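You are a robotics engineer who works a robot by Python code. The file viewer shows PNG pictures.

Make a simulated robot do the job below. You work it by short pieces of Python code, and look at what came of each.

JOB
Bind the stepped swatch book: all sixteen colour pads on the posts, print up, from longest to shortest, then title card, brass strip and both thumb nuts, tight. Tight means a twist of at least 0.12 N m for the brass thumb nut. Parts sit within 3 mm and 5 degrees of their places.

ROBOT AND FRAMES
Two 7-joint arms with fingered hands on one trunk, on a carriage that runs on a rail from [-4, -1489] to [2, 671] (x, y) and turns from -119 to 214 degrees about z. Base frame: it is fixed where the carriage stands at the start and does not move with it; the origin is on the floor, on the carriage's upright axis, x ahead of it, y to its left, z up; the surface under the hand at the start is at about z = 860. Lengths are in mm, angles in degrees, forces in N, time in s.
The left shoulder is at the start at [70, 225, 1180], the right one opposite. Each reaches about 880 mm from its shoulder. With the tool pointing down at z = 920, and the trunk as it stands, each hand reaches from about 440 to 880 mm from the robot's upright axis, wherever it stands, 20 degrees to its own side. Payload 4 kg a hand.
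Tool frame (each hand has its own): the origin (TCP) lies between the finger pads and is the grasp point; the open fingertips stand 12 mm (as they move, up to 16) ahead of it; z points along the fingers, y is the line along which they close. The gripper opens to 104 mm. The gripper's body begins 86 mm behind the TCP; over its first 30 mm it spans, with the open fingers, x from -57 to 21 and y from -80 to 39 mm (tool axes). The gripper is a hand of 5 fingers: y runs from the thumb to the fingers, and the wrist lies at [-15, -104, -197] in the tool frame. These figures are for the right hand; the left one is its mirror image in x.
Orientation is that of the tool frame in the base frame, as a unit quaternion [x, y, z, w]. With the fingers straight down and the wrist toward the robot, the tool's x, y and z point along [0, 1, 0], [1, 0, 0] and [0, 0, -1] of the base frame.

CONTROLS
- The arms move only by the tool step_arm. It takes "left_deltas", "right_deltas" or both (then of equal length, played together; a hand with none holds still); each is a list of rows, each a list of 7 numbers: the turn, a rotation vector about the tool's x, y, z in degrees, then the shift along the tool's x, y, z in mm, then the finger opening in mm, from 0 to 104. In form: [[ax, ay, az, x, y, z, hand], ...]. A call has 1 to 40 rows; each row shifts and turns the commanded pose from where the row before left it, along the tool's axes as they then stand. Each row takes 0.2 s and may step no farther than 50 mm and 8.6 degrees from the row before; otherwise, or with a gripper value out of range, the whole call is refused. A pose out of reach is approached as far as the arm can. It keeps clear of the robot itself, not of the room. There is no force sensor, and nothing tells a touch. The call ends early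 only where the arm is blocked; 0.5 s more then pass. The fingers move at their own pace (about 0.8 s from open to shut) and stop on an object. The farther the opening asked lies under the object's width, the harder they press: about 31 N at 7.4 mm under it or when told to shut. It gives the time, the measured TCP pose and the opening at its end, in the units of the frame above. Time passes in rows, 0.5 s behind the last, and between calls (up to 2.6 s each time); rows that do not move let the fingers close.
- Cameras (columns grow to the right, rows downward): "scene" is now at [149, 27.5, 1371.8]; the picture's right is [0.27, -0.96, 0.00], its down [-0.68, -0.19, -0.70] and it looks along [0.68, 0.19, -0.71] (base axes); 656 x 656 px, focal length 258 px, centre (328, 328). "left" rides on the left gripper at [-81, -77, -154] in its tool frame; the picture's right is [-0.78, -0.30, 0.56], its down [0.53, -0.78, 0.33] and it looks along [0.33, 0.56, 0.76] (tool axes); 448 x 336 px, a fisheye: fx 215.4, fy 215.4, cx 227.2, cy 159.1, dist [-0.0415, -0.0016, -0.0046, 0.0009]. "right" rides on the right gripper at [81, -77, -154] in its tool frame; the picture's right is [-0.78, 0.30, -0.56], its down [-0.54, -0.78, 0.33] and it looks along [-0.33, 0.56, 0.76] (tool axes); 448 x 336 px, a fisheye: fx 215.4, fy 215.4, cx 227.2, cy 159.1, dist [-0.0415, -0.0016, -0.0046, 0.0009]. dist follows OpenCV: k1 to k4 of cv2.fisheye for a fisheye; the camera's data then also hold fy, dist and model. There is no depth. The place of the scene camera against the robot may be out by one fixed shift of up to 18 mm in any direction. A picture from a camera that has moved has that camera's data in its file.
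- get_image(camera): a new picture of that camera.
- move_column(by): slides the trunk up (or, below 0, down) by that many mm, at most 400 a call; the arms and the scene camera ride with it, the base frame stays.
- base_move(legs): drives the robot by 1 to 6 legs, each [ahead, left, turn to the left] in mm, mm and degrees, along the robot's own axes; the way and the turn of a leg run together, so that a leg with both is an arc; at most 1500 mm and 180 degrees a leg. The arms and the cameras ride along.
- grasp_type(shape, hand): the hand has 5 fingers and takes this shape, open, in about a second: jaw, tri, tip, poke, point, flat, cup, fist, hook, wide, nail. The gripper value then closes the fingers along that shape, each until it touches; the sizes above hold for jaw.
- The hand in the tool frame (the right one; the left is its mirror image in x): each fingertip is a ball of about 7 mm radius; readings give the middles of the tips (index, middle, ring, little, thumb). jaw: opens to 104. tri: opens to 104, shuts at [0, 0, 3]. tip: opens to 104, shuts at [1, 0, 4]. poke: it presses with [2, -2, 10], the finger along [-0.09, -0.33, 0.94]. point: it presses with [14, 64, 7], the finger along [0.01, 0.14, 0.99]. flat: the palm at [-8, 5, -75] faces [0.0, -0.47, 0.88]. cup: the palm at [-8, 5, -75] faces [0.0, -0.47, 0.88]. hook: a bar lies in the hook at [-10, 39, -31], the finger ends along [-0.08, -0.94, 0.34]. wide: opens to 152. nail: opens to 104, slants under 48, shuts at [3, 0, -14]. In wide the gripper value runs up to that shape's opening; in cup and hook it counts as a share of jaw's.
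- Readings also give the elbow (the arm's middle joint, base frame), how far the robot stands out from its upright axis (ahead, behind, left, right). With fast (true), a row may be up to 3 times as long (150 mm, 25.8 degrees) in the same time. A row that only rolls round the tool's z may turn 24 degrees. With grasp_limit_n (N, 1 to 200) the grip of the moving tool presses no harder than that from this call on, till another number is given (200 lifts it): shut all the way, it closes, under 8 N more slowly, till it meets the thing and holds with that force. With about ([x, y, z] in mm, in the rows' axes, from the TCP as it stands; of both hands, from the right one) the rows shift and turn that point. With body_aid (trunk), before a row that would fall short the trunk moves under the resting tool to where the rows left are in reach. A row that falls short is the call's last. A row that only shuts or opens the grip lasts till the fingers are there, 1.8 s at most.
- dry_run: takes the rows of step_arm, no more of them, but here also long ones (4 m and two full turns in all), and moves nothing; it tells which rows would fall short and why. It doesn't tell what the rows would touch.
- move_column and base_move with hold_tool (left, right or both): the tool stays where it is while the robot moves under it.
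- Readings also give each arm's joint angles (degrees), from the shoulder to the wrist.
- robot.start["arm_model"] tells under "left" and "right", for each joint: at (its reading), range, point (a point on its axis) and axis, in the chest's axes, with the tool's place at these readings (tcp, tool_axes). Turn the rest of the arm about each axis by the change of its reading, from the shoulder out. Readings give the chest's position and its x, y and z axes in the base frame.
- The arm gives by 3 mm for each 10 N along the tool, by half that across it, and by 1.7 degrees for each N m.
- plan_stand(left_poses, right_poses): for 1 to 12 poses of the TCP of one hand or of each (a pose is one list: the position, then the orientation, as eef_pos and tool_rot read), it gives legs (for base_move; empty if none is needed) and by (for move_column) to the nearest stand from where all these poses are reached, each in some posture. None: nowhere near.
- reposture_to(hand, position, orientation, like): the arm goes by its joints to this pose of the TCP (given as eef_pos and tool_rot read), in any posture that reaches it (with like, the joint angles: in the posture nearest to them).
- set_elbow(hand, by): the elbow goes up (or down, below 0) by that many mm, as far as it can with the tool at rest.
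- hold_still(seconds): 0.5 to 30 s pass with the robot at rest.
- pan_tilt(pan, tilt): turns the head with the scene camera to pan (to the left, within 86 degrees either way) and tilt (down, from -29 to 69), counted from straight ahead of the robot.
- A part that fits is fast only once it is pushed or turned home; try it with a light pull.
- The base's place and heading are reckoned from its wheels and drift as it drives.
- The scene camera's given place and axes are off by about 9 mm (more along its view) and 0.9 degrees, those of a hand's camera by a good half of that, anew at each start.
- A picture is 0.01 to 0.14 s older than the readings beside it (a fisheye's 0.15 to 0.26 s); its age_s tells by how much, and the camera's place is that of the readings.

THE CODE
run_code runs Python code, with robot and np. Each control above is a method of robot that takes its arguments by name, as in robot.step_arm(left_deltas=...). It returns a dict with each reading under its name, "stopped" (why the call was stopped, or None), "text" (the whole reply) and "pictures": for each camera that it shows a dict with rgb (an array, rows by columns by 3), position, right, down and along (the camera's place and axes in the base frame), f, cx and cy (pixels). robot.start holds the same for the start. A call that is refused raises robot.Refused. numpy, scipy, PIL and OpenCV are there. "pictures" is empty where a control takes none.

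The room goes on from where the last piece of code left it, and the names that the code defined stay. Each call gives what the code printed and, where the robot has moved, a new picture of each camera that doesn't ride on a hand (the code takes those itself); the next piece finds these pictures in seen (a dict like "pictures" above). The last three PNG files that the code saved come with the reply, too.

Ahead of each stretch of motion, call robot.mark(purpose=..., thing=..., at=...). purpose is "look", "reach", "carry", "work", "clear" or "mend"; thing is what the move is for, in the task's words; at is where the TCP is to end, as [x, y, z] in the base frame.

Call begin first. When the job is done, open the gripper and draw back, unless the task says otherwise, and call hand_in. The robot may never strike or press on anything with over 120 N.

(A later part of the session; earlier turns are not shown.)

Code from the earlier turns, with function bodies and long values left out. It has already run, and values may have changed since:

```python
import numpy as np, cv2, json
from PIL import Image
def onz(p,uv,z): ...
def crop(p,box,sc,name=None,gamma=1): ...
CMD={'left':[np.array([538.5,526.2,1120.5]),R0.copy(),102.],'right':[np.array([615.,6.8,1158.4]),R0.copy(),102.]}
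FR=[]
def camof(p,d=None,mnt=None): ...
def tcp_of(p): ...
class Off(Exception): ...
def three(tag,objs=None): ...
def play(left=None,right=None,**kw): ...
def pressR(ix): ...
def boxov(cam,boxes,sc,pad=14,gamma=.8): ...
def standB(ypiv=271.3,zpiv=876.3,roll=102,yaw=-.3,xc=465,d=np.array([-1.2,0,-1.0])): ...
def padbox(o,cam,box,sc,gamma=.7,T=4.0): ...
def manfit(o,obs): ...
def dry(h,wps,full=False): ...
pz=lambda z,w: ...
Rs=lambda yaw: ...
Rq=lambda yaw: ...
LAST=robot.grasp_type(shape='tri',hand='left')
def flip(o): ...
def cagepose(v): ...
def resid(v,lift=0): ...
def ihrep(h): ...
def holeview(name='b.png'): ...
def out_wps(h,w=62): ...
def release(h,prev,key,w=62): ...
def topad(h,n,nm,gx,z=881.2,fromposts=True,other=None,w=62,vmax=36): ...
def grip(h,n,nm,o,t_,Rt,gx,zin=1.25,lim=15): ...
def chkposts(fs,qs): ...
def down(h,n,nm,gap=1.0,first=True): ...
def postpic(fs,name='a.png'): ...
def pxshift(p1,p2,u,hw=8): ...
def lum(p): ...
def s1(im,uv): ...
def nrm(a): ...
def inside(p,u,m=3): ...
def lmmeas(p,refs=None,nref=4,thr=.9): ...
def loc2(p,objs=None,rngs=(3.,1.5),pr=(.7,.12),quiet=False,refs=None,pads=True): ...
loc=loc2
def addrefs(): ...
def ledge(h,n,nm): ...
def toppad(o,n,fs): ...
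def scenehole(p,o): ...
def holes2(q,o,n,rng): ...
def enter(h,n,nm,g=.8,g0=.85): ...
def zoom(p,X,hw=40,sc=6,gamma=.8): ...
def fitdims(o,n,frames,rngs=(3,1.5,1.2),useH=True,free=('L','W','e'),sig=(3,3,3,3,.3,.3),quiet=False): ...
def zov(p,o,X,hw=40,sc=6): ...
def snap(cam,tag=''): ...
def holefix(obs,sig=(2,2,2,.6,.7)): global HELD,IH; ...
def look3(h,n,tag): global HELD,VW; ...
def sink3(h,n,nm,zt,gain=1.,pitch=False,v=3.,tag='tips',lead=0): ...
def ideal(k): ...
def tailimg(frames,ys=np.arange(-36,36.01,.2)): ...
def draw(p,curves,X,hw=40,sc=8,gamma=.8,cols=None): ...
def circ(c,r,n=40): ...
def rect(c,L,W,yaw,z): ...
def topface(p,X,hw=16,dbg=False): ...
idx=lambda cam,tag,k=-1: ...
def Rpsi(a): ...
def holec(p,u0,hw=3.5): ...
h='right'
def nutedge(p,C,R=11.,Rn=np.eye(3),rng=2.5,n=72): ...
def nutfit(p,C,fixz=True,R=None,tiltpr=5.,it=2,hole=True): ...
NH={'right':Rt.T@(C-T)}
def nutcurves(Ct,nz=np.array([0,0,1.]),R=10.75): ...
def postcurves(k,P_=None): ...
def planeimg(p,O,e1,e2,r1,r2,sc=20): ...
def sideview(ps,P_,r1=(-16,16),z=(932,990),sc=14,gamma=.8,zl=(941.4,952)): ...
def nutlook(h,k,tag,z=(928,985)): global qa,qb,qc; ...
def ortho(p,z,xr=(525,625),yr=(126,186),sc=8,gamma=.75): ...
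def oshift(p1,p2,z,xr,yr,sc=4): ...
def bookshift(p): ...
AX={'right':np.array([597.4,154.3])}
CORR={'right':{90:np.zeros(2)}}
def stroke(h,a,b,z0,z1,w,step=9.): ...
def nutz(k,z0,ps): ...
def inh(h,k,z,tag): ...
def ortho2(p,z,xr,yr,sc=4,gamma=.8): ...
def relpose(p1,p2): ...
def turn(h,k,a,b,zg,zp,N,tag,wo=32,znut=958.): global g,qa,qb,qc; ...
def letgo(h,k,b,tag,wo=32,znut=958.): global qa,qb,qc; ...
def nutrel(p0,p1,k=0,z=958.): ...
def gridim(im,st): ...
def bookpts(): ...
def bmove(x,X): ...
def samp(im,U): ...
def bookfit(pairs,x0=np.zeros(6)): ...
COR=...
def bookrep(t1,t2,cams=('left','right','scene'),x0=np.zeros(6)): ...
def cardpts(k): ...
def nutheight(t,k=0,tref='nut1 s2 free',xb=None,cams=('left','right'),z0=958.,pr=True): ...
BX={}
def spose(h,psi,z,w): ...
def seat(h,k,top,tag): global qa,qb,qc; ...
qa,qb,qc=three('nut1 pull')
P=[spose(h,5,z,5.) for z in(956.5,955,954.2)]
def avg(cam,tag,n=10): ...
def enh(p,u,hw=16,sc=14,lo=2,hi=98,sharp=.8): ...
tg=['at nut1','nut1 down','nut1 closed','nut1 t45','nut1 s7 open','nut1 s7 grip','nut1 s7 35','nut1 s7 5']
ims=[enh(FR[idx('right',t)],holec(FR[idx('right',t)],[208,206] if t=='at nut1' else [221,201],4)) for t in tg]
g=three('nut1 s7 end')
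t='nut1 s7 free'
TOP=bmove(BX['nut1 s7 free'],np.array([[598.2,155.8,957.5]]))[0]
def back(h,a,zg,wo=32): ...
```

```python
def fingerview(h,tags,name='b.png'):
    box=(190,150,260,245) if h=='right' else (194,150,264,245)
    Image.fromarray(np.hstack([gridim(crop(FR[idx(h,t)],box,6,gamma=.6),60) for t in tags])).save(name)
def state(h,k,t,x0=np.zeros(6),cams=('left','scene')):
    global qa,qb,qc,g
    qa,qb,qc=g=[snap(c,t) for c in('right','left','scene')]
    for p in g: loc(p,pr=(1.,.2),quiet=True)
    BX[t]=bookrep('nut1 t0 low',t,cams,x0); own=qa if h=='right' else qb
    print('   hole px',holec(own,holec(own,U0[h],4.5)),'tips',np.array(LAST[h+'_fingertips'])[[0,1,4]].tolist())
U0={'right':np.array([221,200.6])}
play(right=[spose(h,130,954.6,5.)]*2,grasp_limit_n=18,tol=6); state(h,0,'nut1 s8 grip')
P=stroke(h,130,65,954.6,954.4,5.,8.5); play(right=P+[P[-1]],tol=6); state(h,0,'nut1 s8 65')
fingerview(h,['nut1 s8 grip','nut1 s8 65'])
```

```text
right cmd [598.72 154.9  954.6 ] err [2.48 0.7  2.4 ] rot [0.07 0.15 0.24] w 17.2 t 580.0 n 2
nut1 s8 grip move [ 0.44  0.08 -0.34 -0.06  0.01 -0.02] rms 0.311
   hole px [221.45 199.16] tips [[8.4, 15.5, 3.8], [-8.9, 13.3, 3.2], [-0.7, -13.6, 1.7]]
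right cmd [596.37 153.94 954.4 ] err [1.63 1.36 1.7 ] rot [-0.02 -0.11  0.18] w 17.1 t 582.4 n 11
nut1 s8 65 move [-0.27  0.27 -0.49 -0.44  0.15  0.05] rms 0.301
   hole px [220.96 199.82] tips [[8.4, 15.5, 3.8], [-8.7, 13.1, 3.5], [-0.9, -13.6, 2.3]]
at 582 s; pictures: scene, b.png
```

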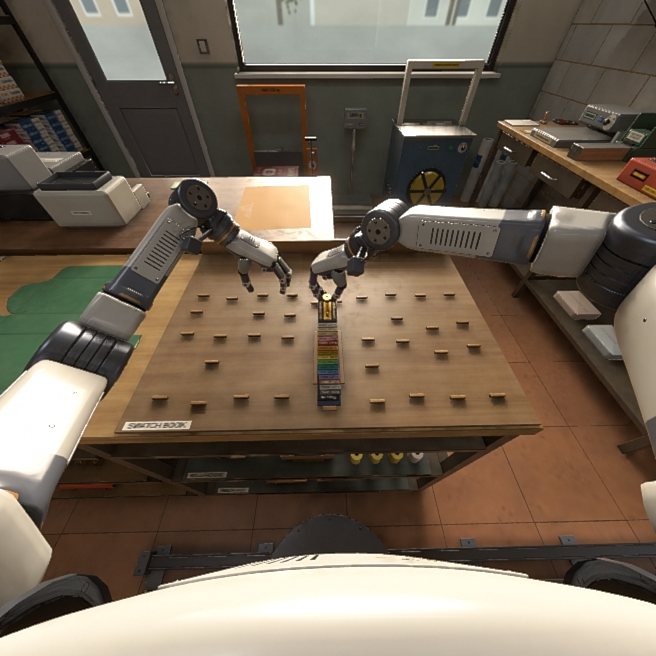

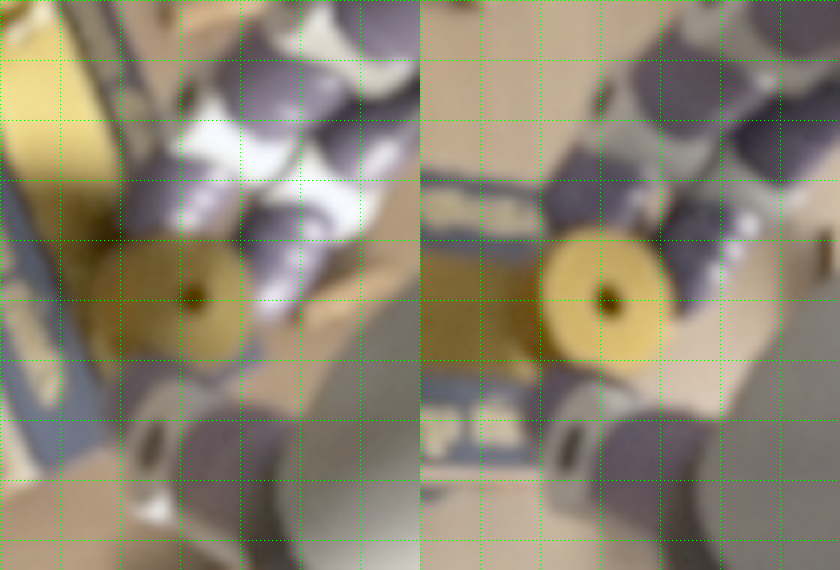

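```python
P=stroke(h,65,0,954.4,954.2,5.,8.5); play(right=P+[P[-1]]*2,tol=6); state(h,0,'nut1 s8 end')
letgo('right',0,0,'nut1 s8',znut=957.2); t='nut1 s8 free'; BX[t]=bookrep('nut1 t0 low',t); nutheight(t,z0=957.2)
fingerview(h,['nut1 s8 grip','nut1 s8 65','nut1 s8 end'])
```

```text
right cmd [595.7 154.5 954.2] err [-0.2  1.4  2.6] rot [0.32 0.   0.32] w 14.9 t 584.9 n 12
nut1 s8 end move [ 0.2   0.99  0.18 -0.88  0.04  0.34] rms 0.215
   hole px [220.14 199.71] tips [[8.4, 15.1, 3.6], [-8.5, 12.1, 2.2], [-0.9, -13.6, 2.3]]
free: spring back (array([ 0.03,  0.2 ,  0.85, -0.31, -0.89, -0.16]), np.float64(0.04052110752173292), 37, np.float64(0.17731472743561483))
   left px [214.66  87.42] closest to post axis [1.06 0.24] z 956.11
   right px [220.88 203.12] closest to post axis [0.45 0.41] z 956.35
  tri (array([599.11, 155.89, 955.87]), [array([ 0.2, -0. ]), array([ 0.2, -0.2])])
  book [('card', array([0. , 0.7])), ('mid', array([ 0.1, -0.2])), ('tail', array([ 0.4, -0.2]))]
nut1 s8 free move [ 0.5   1.09 -0.08 -0.03 -0.07  0.35] rms 0.232
nut1 s8 free [('left', np.float64(956.95), array([ 0.4, -0.5]), array([-0.4, -0.1])), ('right', np.float64(957.39), array([-0.1, -0.4]), array([-0.1, -0. ]))]
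at 586 s; pictures: scene, a.png, b.png
```

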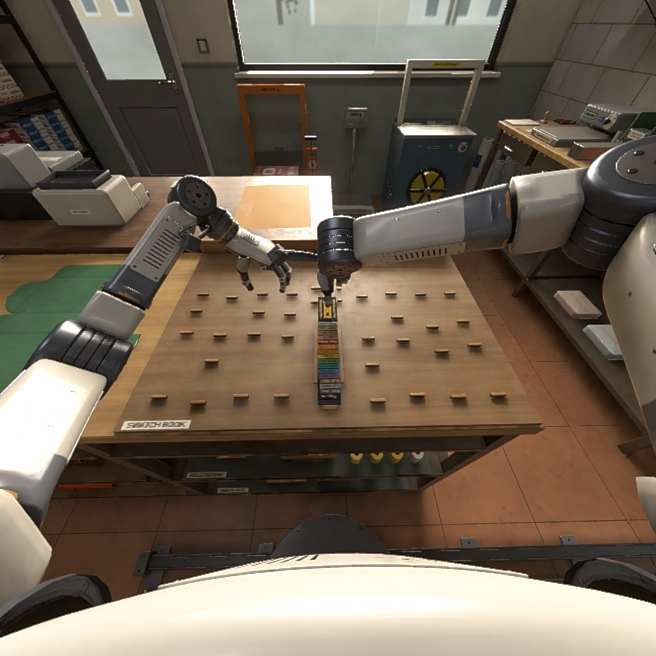

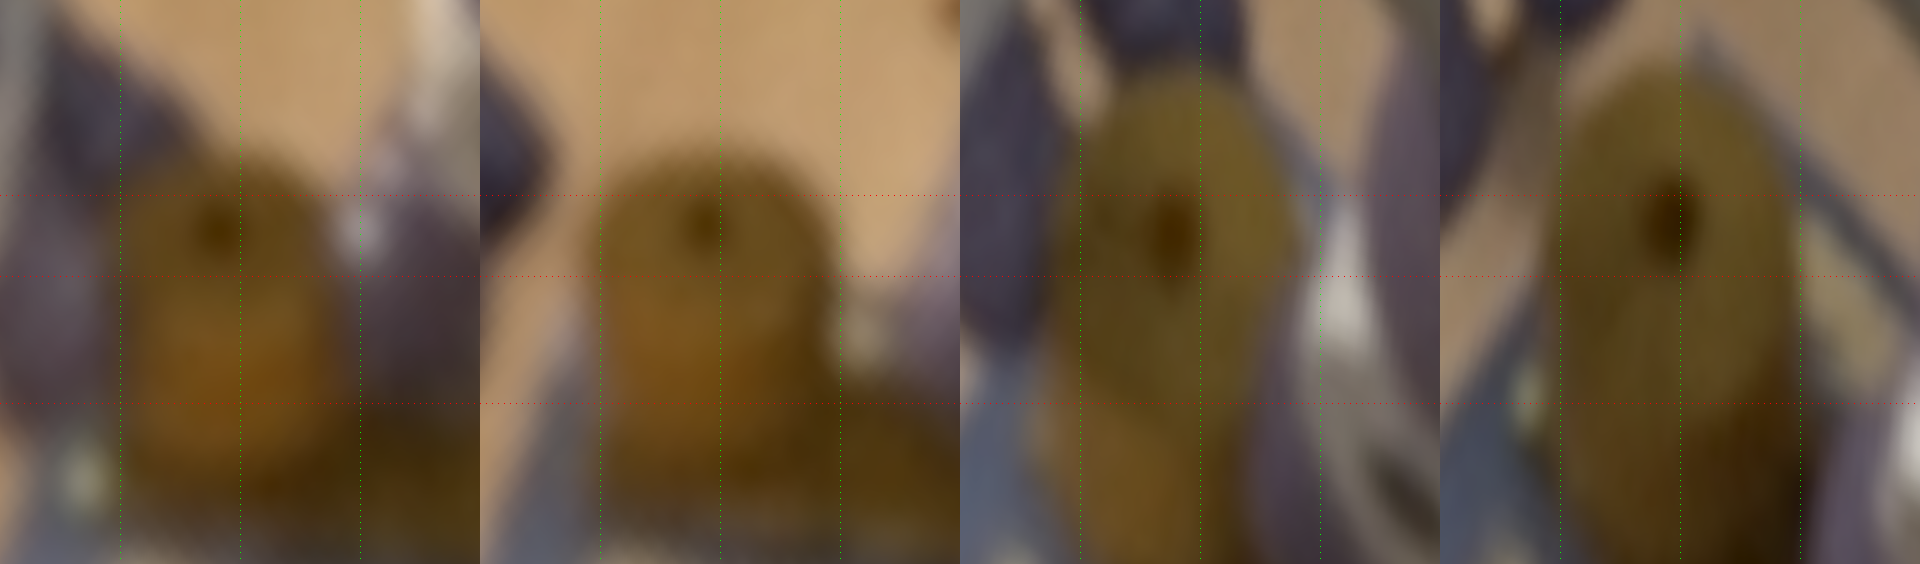

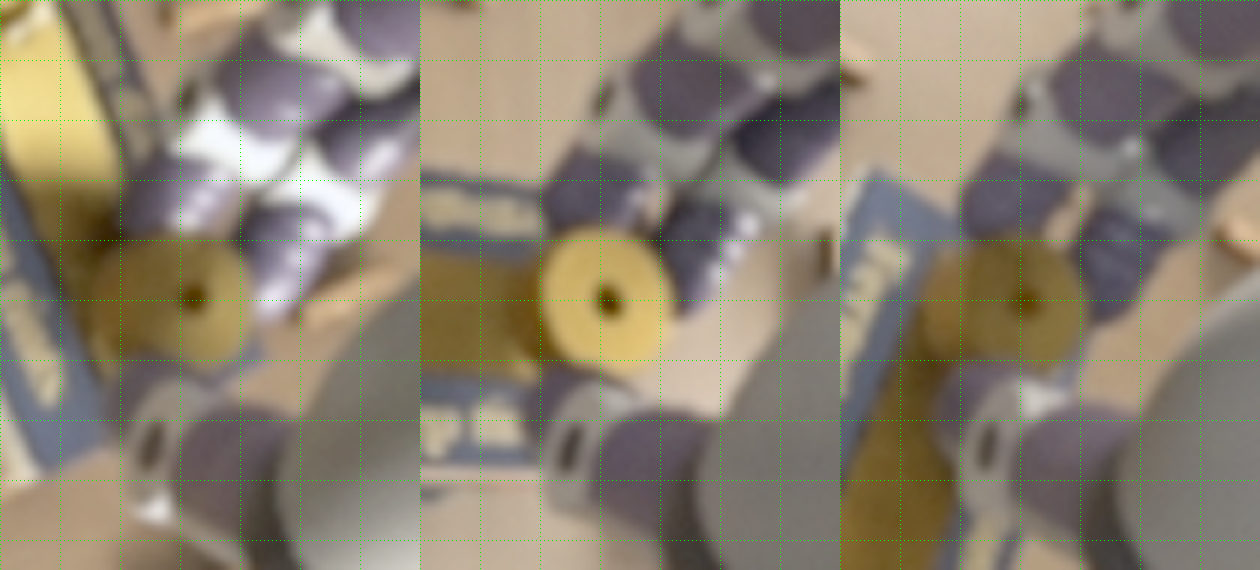

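```python
HT=[]
def cycle(h,k,a,b,zg,N,tag,z0,wo=32,want=(-.1,1.3),tref='nut1 s2 free'):
    back(h,a,zg,wo)
    p=snap(h,tag+' open'); p.setdefault('d',np.zeros(6)); u=holec(p,holec(p,U0[h],4.5)); T,Rt=tcp_of(p); C=onz(camof(p),u,T[2]-NH[h][2]); e=(Rt.T@(C-T))[:2]; print('open: px',u,'in hand',e)
    d=(Rt@np.r_[e-np.array(want),0])[:2]
    if np.linalg.norm(d)>4: raise Off('nut not centred')
    if np.linalg.norm(d)>1.2:
        CORR[h][a]=CORR[h][a]+.8*d; play(**{h:[spose(h,a,zg,wo)]},tol=6,quiet=True); print('  centred by',.8*d)
    play(**{h:[spose(h,a,zg,5.)]},grasp_limit_n=N,tol=6,quiet=True); snap(h,tag+' grip')
    P=stroke(h,a,b,zg,zg-.25,5.,8.5); play(**{h:P+[P[-1]]*2},tol=6); state(h,k,tag+' end')
    letgo(h,k,b,tag,wo,znut=z0); t=tag+' free'; BX[t]=bookrep('nut1 t0 low',t,('left','right','scene') if h=='right' else ('right','scene')); o=nutheight(t,k,tref,z0=z0); HT.append((tag,o[0][1],o[-1][1]))
    fingerview(h,[tag+' grip',tag+' end'])
CORR['right'][0]=np.array([-1.,-.4])
cycle('right',0,130,0,954.2,18,'nut1 s9',957)
```

```text
right cmd [598.72 154.9  954.2 ] err [0.28 2.1  2.4 ] rot [0.03 0.25 0.35] w 33.0 t 589.1 n 13
open: px [222.22 200.41] in hand [-0.74  1.45]
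right cmd [595.7  154.2  953.95] err [1.   2.4  3.05] rot [0.08 0.08 0.24] w 15.7 t 594.8 n 21
nut1 s9 end move [ 0.24  0.36 -0.32 -0.24  0.01  0.04] rms 0.216
   hole px [221.03 201.46] tips [[8.6, 13.5, 3.3], [-9.1, 12.2, 3.1], [-0.2, -14.3, 1.6]]
free: spring back (array([ 0.7 , -0.33,  1.02, -0.23, -0.46, -0.25]), np.float64(0.03125350668221452), 38, np.float64(0.12519692749947353))
   left px [214.5   87.65] closest to post axis [1.32 0.3 ] z 955.98
   right px [219.7  203.06] closest to post axis [0.56 0.52] z 956.36
  tri (array([599.36, 155.87, 955.67]), [array([ 0.2, -0. ]), array([ 0.2, -0.2])])
  book [('card', array([-0. ,  0.6])), ('mid', array([ 0.4, -0.4])), ('tail', array([0.3, 0.1]))]
nut1 s9 free move [ 0.54  0.83 -0.22 -0.04 -0.04  0.22] rms 0.231
nut1 s9 free [('left', np.float64(956.83), array([ 0.6, -0.7]), array([-0.5, -0. ])), ('right', np.float64(956.91), array([-0.1, -0.2]), array([ 0.1, -0.1]))]
at 596 s; pictures: scene, a.png, b.png
```

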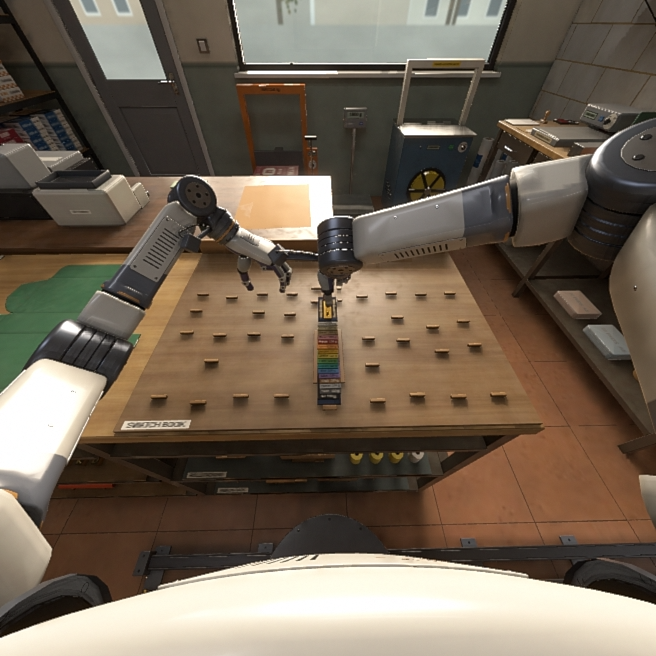

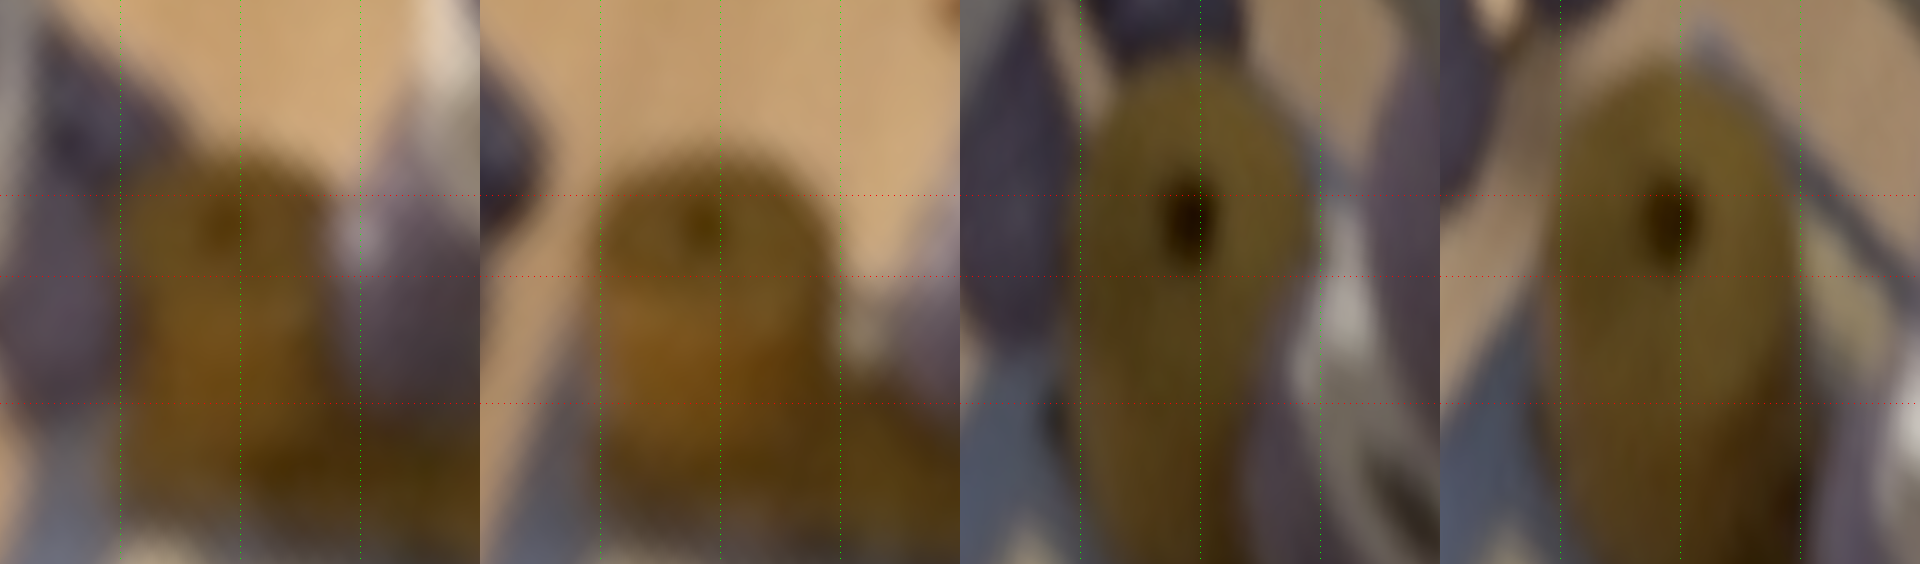

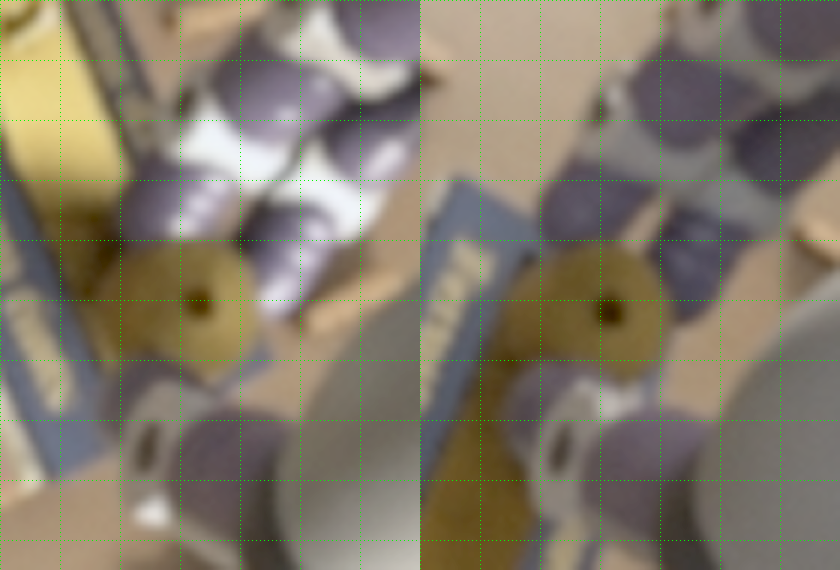

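```python
cycle('right',0,130,0,953.9,18,'nut1 s10',956.7); print(LAST['right_elbow'],LAST['right_joint angles'])
```

```text
right cmd [598.72 154.9  953.9 ] err [3.88 2.5  2.8 ] rot [0.35 0.37 0.13] w 32.6 t 598.9 n 13
open: px [220.81 199.76] in hand [0.72 1.3 ]
right cmd [595.7  154.2  953.65] err [2.5  2.5  3.35] rot [ 0.   -0.16  0.32] w 15.1 t 604.4 n 21
nut1 s10 end move [ 0.34  0.72 -0.37 -0.12  0.01  0.21] rms 0.264
   hole px [220.52 201.47] tips [[9.7, 14.5, 4.0], [-9.2, 10.4, 1.4], [-0.1, -15.5, 2.2]]
free: spring back (array([-0.05,  0.02,  0.11,  0.02, -0.45, -0.09]), np.float64(0.04115519215069947), 36, np.float64(0.20698195085221016))
   left px [214.85  87.56] closest to post axis [1.   0.22] z 955.59
   right px [220.09 202.35] closest to post axis [1.06 0.99] z 956.03
  tri (array([599.05, 156.95, 956.31]), [array([-0.1,  0. ]), array([-0.1,  0.1])])
  book [('card', array([-0.2,  0.7])), ('mid', array([ 0.1, -0.1])), ('tail', array([-0. ,  0.3]))]
nut1 s10 free move [ 0.52  0.73 -0.34 -0.19 -0.04  0.18] rms 0.23
nut1 s10 free [('left', np.float64(956.51), array([ 0.4, -0.5]), array([-0.4, -0.2])), ('right', np.float64(956.88), array([0.1, 0.3]), array([0.2, 0. ]))]
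[391.6, -136.9, 1272.0] [106.1, 15.4, -116.5, 95.8, 63.6, -62.1, 91.5]
at 606 s; pictures: scene, a.png, b.png
```

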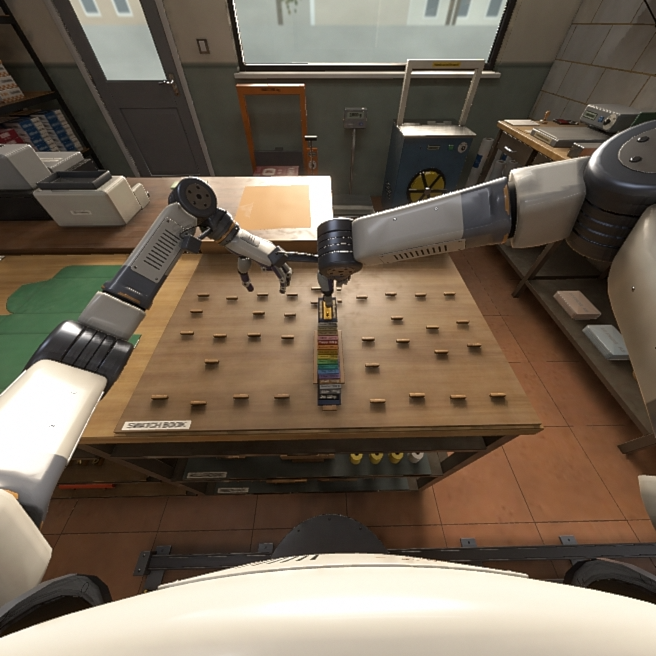

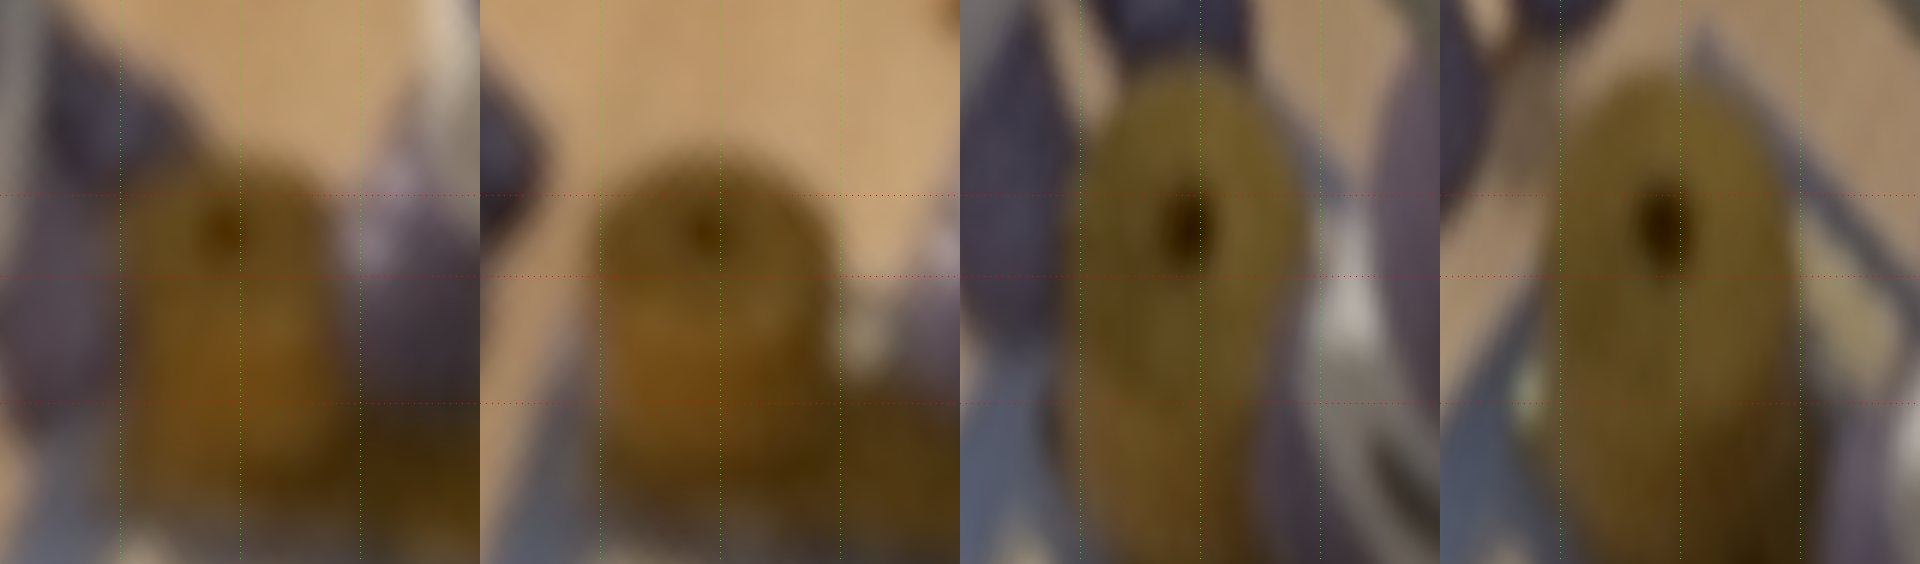

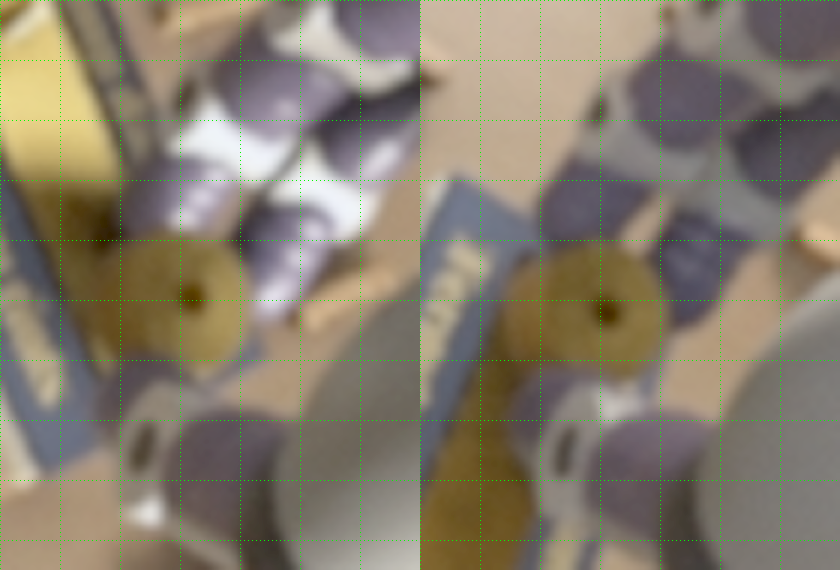

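```python
CORR['right'][0]=np.array([-1.5,-.4]); CORR['right'][45]=np.array([-1.3,.1])
cycle('right',0,130,0,953.6,18,'nut1 s11',956.4); print(LAST['right_elbow'],LAST['right_joint angles'])
```

```text
right cmd [598.72 154.9  953.6 ] err [2.88 2.4  3.2 ] rot [ 0.25 -0.03  0.13] w 33.6 t 608.8 n 13
open: px [221.12 199.46] in hand [0.55 1.69]
right cmd [595.2  154.2  953.35] err [1.7  3.5  3.25] rot [ 0.41 -0.41  0.32] w 16.2 t 614.6 n 21
nut1 s11 end move [ 0.32  0.68 -0.3  -0.1  -0.01  0.13] rms 0.265
   hole px [220.99 201.07] tips [[8.8, 14.7, 3.7], [-9.6, 12.6, 3.8], [-1.2, -13.6, 1.3]]
free: spring back (array([ 0.24, -0.18,  0.66, -0.21, -0.33, -0.04]), np.float64(0.028691266069109718), 39, np.float64(0.11488146082118361))
   left px [214.87  87.76] closest to post axis [1.08 0.24] z 955.35
   right px [220.22 201.99] closest to post axis [0.77 0.74] z 955.9
  tri (array([599.18, 156.35, 955.55]), [array([ 0., -0.]), array([ 0., -0.])])
  book [('card', array([-0.3,  0.7])), ('mid', array([ 0.3, -0.2])), ('tail', array([-0. ,  0.4]))]
nut1 s11 free move [ 0.48  0.72 -0.3  -0.11 -0.07  0.15] rms 0.234
nut1 s11 free [('left', np.float64(956.22), array([ 0.4, -0.4]), array([-0.2, -0.1])), ('right', np.float64(956.7), array([0.1, 0.2]), array([ 0., -0.]))]
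[392.0, -141.0, 1268.3] [105.4, 15.9, -115.6, 96.1, 62.8, -62.8, 91.5]
at 616 s; pictures: scene, a.png, b.png
```

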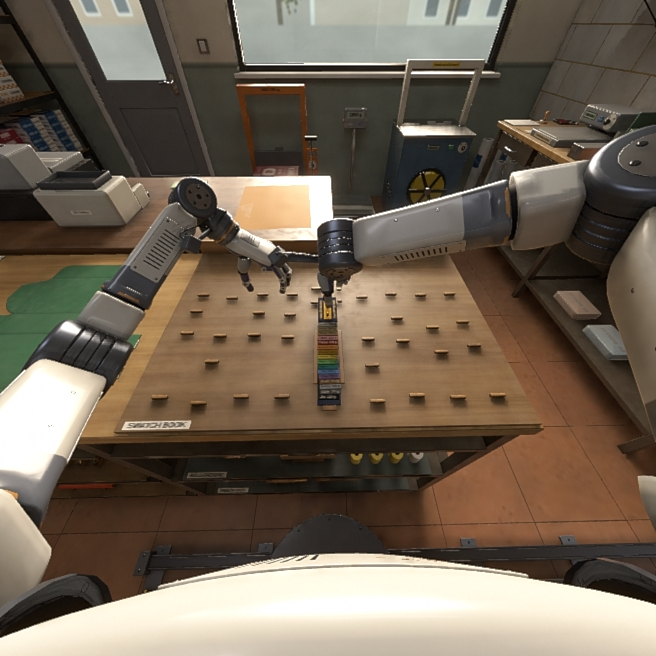

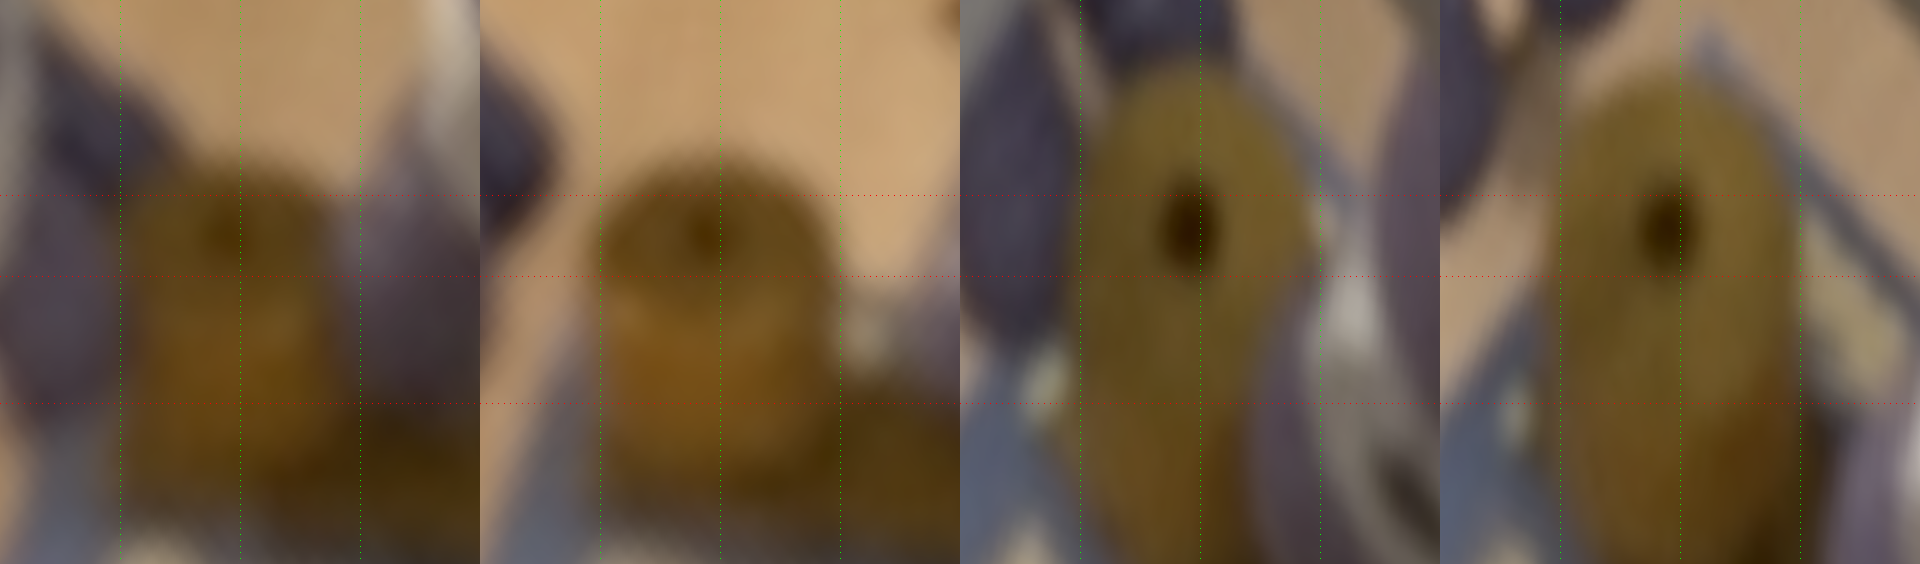

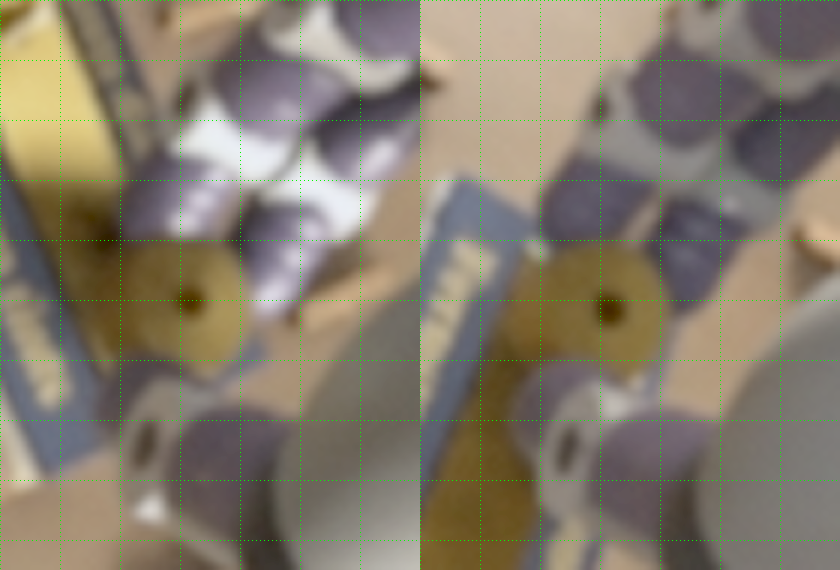

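```python
CORR['right'][130]=np.array([-.1,.7])
cycle('right',0,130,0,953.3,18,'nut1 s12',956.2)
```

```text
right cmd [598.32 154.7  953.3 ] err [0.98 1.7  5.3 ] rot [0.   0.   0.24] w 35.0 t 618.9 n 13
open: px [220.23 200.6 ] in hand [0.98 0.34]
  centred by [-0.17 -1.14]
right cmd [595.2  154.2  953.05] err [0.5  0.8  3.45] rot [0.   0.16 0.32] w 15.0 t 625.0 n 21
nut1 s12 end move [ 0.22  0.36  0.08  0.49 -0.    0.01] rms 0.207
   hole px [221.79 201.6 ] tips [[9.0, 14.6, 4.3], [-8.2, 12.8, 4.0], [0.0, -14.5, 2.0]]
free: spring back (array([-0.13, -0.43, -0.41,  0.  ,  0.07,  0.12]), np.float64(0.027239756747829247), 35, np.float64(0.05290798934684915))
   left px [214.94  87.63] closest to post axis [0.99 0.22] z 955.49
   right px [220.41 201.38] closest to post axis [0.17 0.16] z 955.75
  tri (array([599.09, 155.4 , 954.87]), [array([ 0.2, -0. ]), array([ 0.2, -0.3])])
  book [('card', array([-0.1,  0.3])), ('mid', array([ 0.4, -0.2])), ('tail', array([0.3, 0.1]))]
nut1 s12 free move [ 0.53  0.35 -0.25 -0.09 -0.05  0.08] rms 0.224
nut1 s12 free [('left', np.float64(956.06), array([ 0.4, -0.5]), array([-0.3, -0.1])), ('right', np.float64(956.08), array([-0.1, -0.4]), array([-0., -0.]))]
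at 627 s; pictures: scene, a.png, b.png
```

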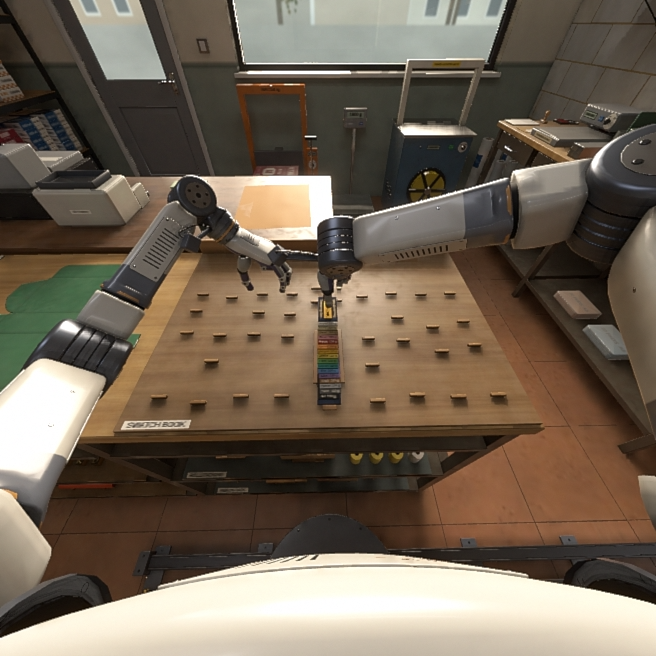

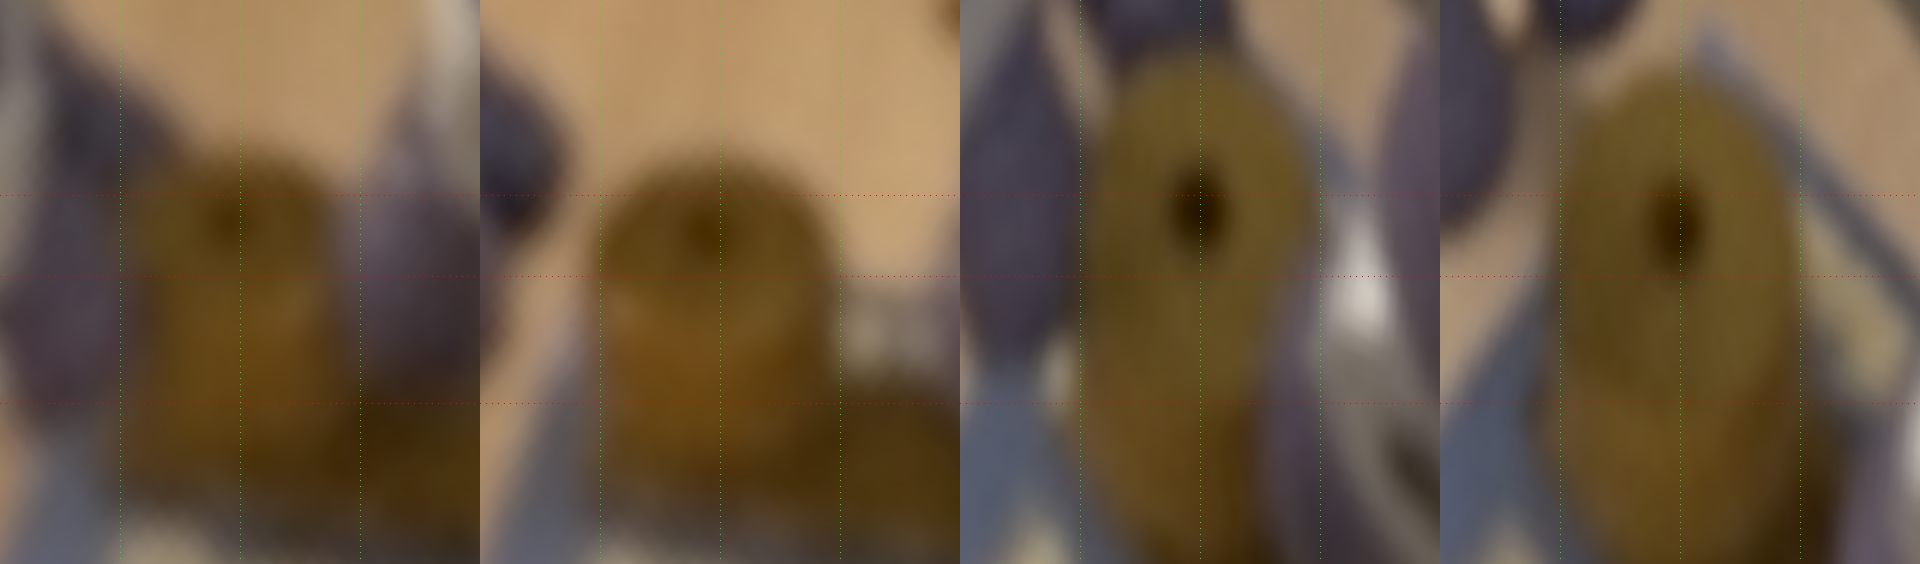

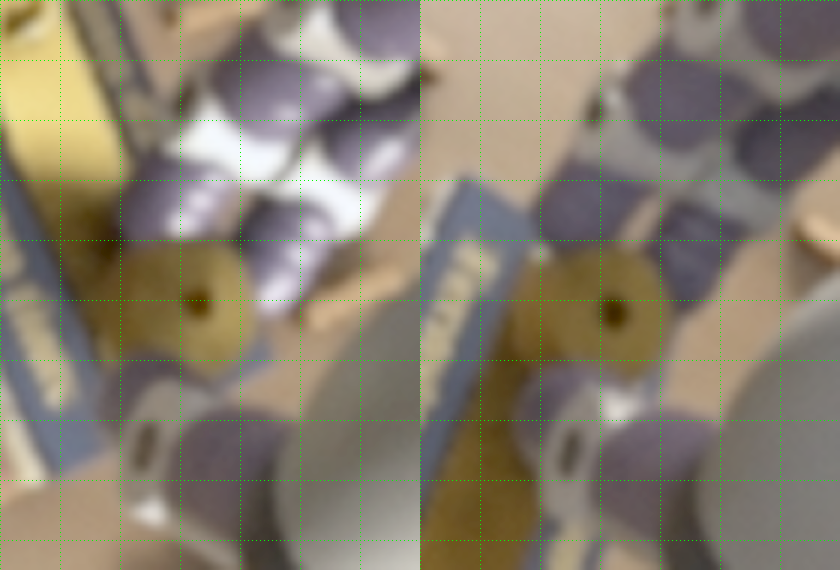

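```python
CORR['right'][130]=np.array([-.1,.2])
cycle('right',0,130,0,952.5,18,'nut1 s13',955.9)
```

```text
right cmd [598.32 154.2  952.5 ] err [2.68 2.   3.9 ] rot [0.07 0.15 0.13] w 30.7 t 629.3 n 13
open: px [221.95 200.47] in hand [-0.51  1.26]
right cmd [595.2  154.2  952.25] err [4.2  0.7  6.25] rot [0.24 0.08 0.  ] w 6.8 t 635.5 n 21
Traceback (most recent call last):
  File "code353", line 2, in <module>
    cycle('right',0,130,0,952.5,18,'nut1 s13',955.9)
    ~~~~~^^^^^^^^^^^^^^^^^^^^^^^^^^^^^^^^^^^^^^^^^^^
  File "code349", line 10, in cycle
    P=stroke(h,a,b,zg,zg-.25,5.,8.5); play(**{h:P+[P[-1]]*2},tol=6); state(h,k,tag+' end')
                                      ~~~~^^^^^^^^^^^^^^^^^^^^^^^^^
  File "code108", line 14, in play
    def play(left=None,right=None,**kw): return _play1(left=quant('left',left),right=quant('right',right),**kw)
                                                ~~~~~~^^^^^^^^^^^^^^^^^^^^^^^^^^^^^^^^^^^^^^^^^^^^^^^^^^^^^^^^^
  File "code39", line 9, in play
    if e>tol or er>tol*.4 or r['stopped']: raise Off('%s is off by %.1f mm, %.1f deg'%(h,e,er))
                                           ^^^^^^^^^^^^^^^^^^^^^^^^^^^^^^^^^^^^^^^^^^^^^^^^^^^^
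Off: right is off by 7.6 mm, 0.3 deg
at 636 s; pictures: scene
```

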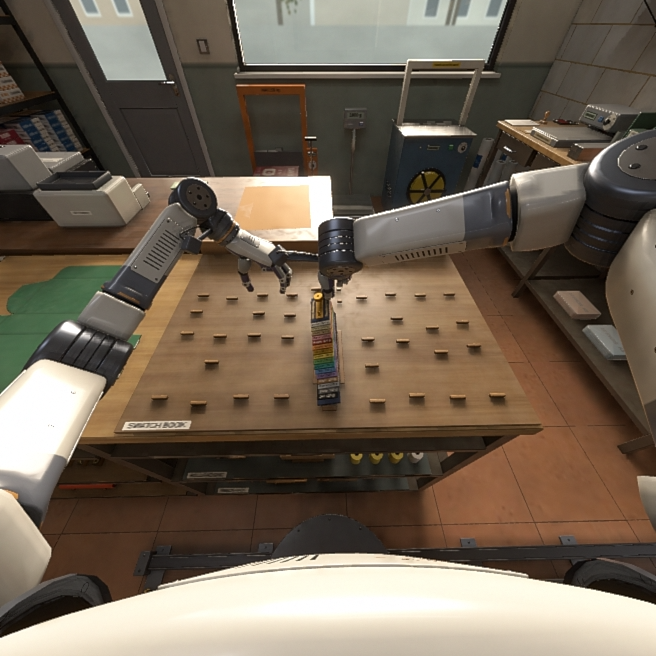

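```python
state(h,0,'nut1 s13 end',x0=[0,2,4,-12,0,0]); x13=bookrep('nut1 t0 low','nut1 s13 end',('left','right','scene'),BX['nut1 s13 end'])
print(np.c_[COR,bmove(x13,COR)].round(1)); print(LAST['text'])
Image.fromarray(np.hstack([crop(qb,(190,25,380,165),5,gamma=.7),crop(qa,(110,140,270,280),5,gamma=.7)])).save('a.png')
crop(qc,(295,275,365,420),9,'b.png',gamma=.8);
```

```text
nut1 s13 end move [  0.08   0.1    5.42 -13.91   0.35   0.21] rms 0.455
   hole px [227.18 198.21] tips [[8.1, 9.5, 3.1], [-9.1, 8.1, 3.7], [1.0, -4.0, 0.2]]
nut1 s13 end move [  0.27   1.42   5.59 -13.47   0.22   0.61] rms 0.454
[[613.6 178.6 868.  613.6 179.5 868.2]
 [612.8 132.6 868.  613.4 134.8 878.9]
 [563.6 179.3 868.  563.6 179.8 868.3]
 [562.8 133.3 868.  563.4 135.  879. ]
 [414.6 181.7 868.  414.6 180.5 868.5]
 [413.9 135.7 868.  414.4 135.8 879.2]
 [362.6 182.5 868.  362.6 180.8 868.5]
 [361.9 136.5 868.  362.4 136.  879.3]]
clock: 635.5
left_eef_pos: [625.4, 303.5, 964.4]
left_tool_rot: [1.0, -0.003, 0.0, -0.001]
left_width: 61.8
left_shape: tri
left_fingertips: [[-7.4, 38.0, 3.9], [9.1, 37.7, 4.2], [25.3, -6.4, -55.9], [35.8, -7.5, -61.6], [0.1, -38.5, 3.0]]
left_joint angles: [63.1, 25.6, -41.1, 67.6, 84.9, -92.7, -59.2]
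left_elbow: [357.1, 517.6, 1063.1]
right_eef_pos: [599.4, 154.9, 958.5]
right_tool_rot: [0.707, 0.707, 0.001, -0.002]
right_width: 6.8
right_shape: tri
right_fingertips: [[8.1, 9.5, 3.1], [-9.1, 8.1, 3.7], [-25.5, -7.1, -56.3], [-36.1, -8.9, -63.0], [1.0, -4.0, 0.2]]
right_joint angles: [104.8, 16.2, -114.7, 95.9, 62.9, -63.5, 91.0]
right_elbow: [393.3, -144.5, 1265.3]
right joints allow a turn about the tool's z of: [120.0, -160.0]
trunk travel left (down, up): [-684.0, 256.0]
robot x, y, heading: [0.7, 157.6, 0.0]
stands out: [690.0, 228.0, 732.0, 1869.0]
chest position: [0.8, 158.6, 1190.3]
chest axes: [[1.0, -0.0008, 0.0001], [0.0008, 1.0, 0.0003], [-0.0001, -0.0003, 1.0]]
head pan, tilt: [0.1, 49.9]
at 636 s; pictures: a.png, b.png
```

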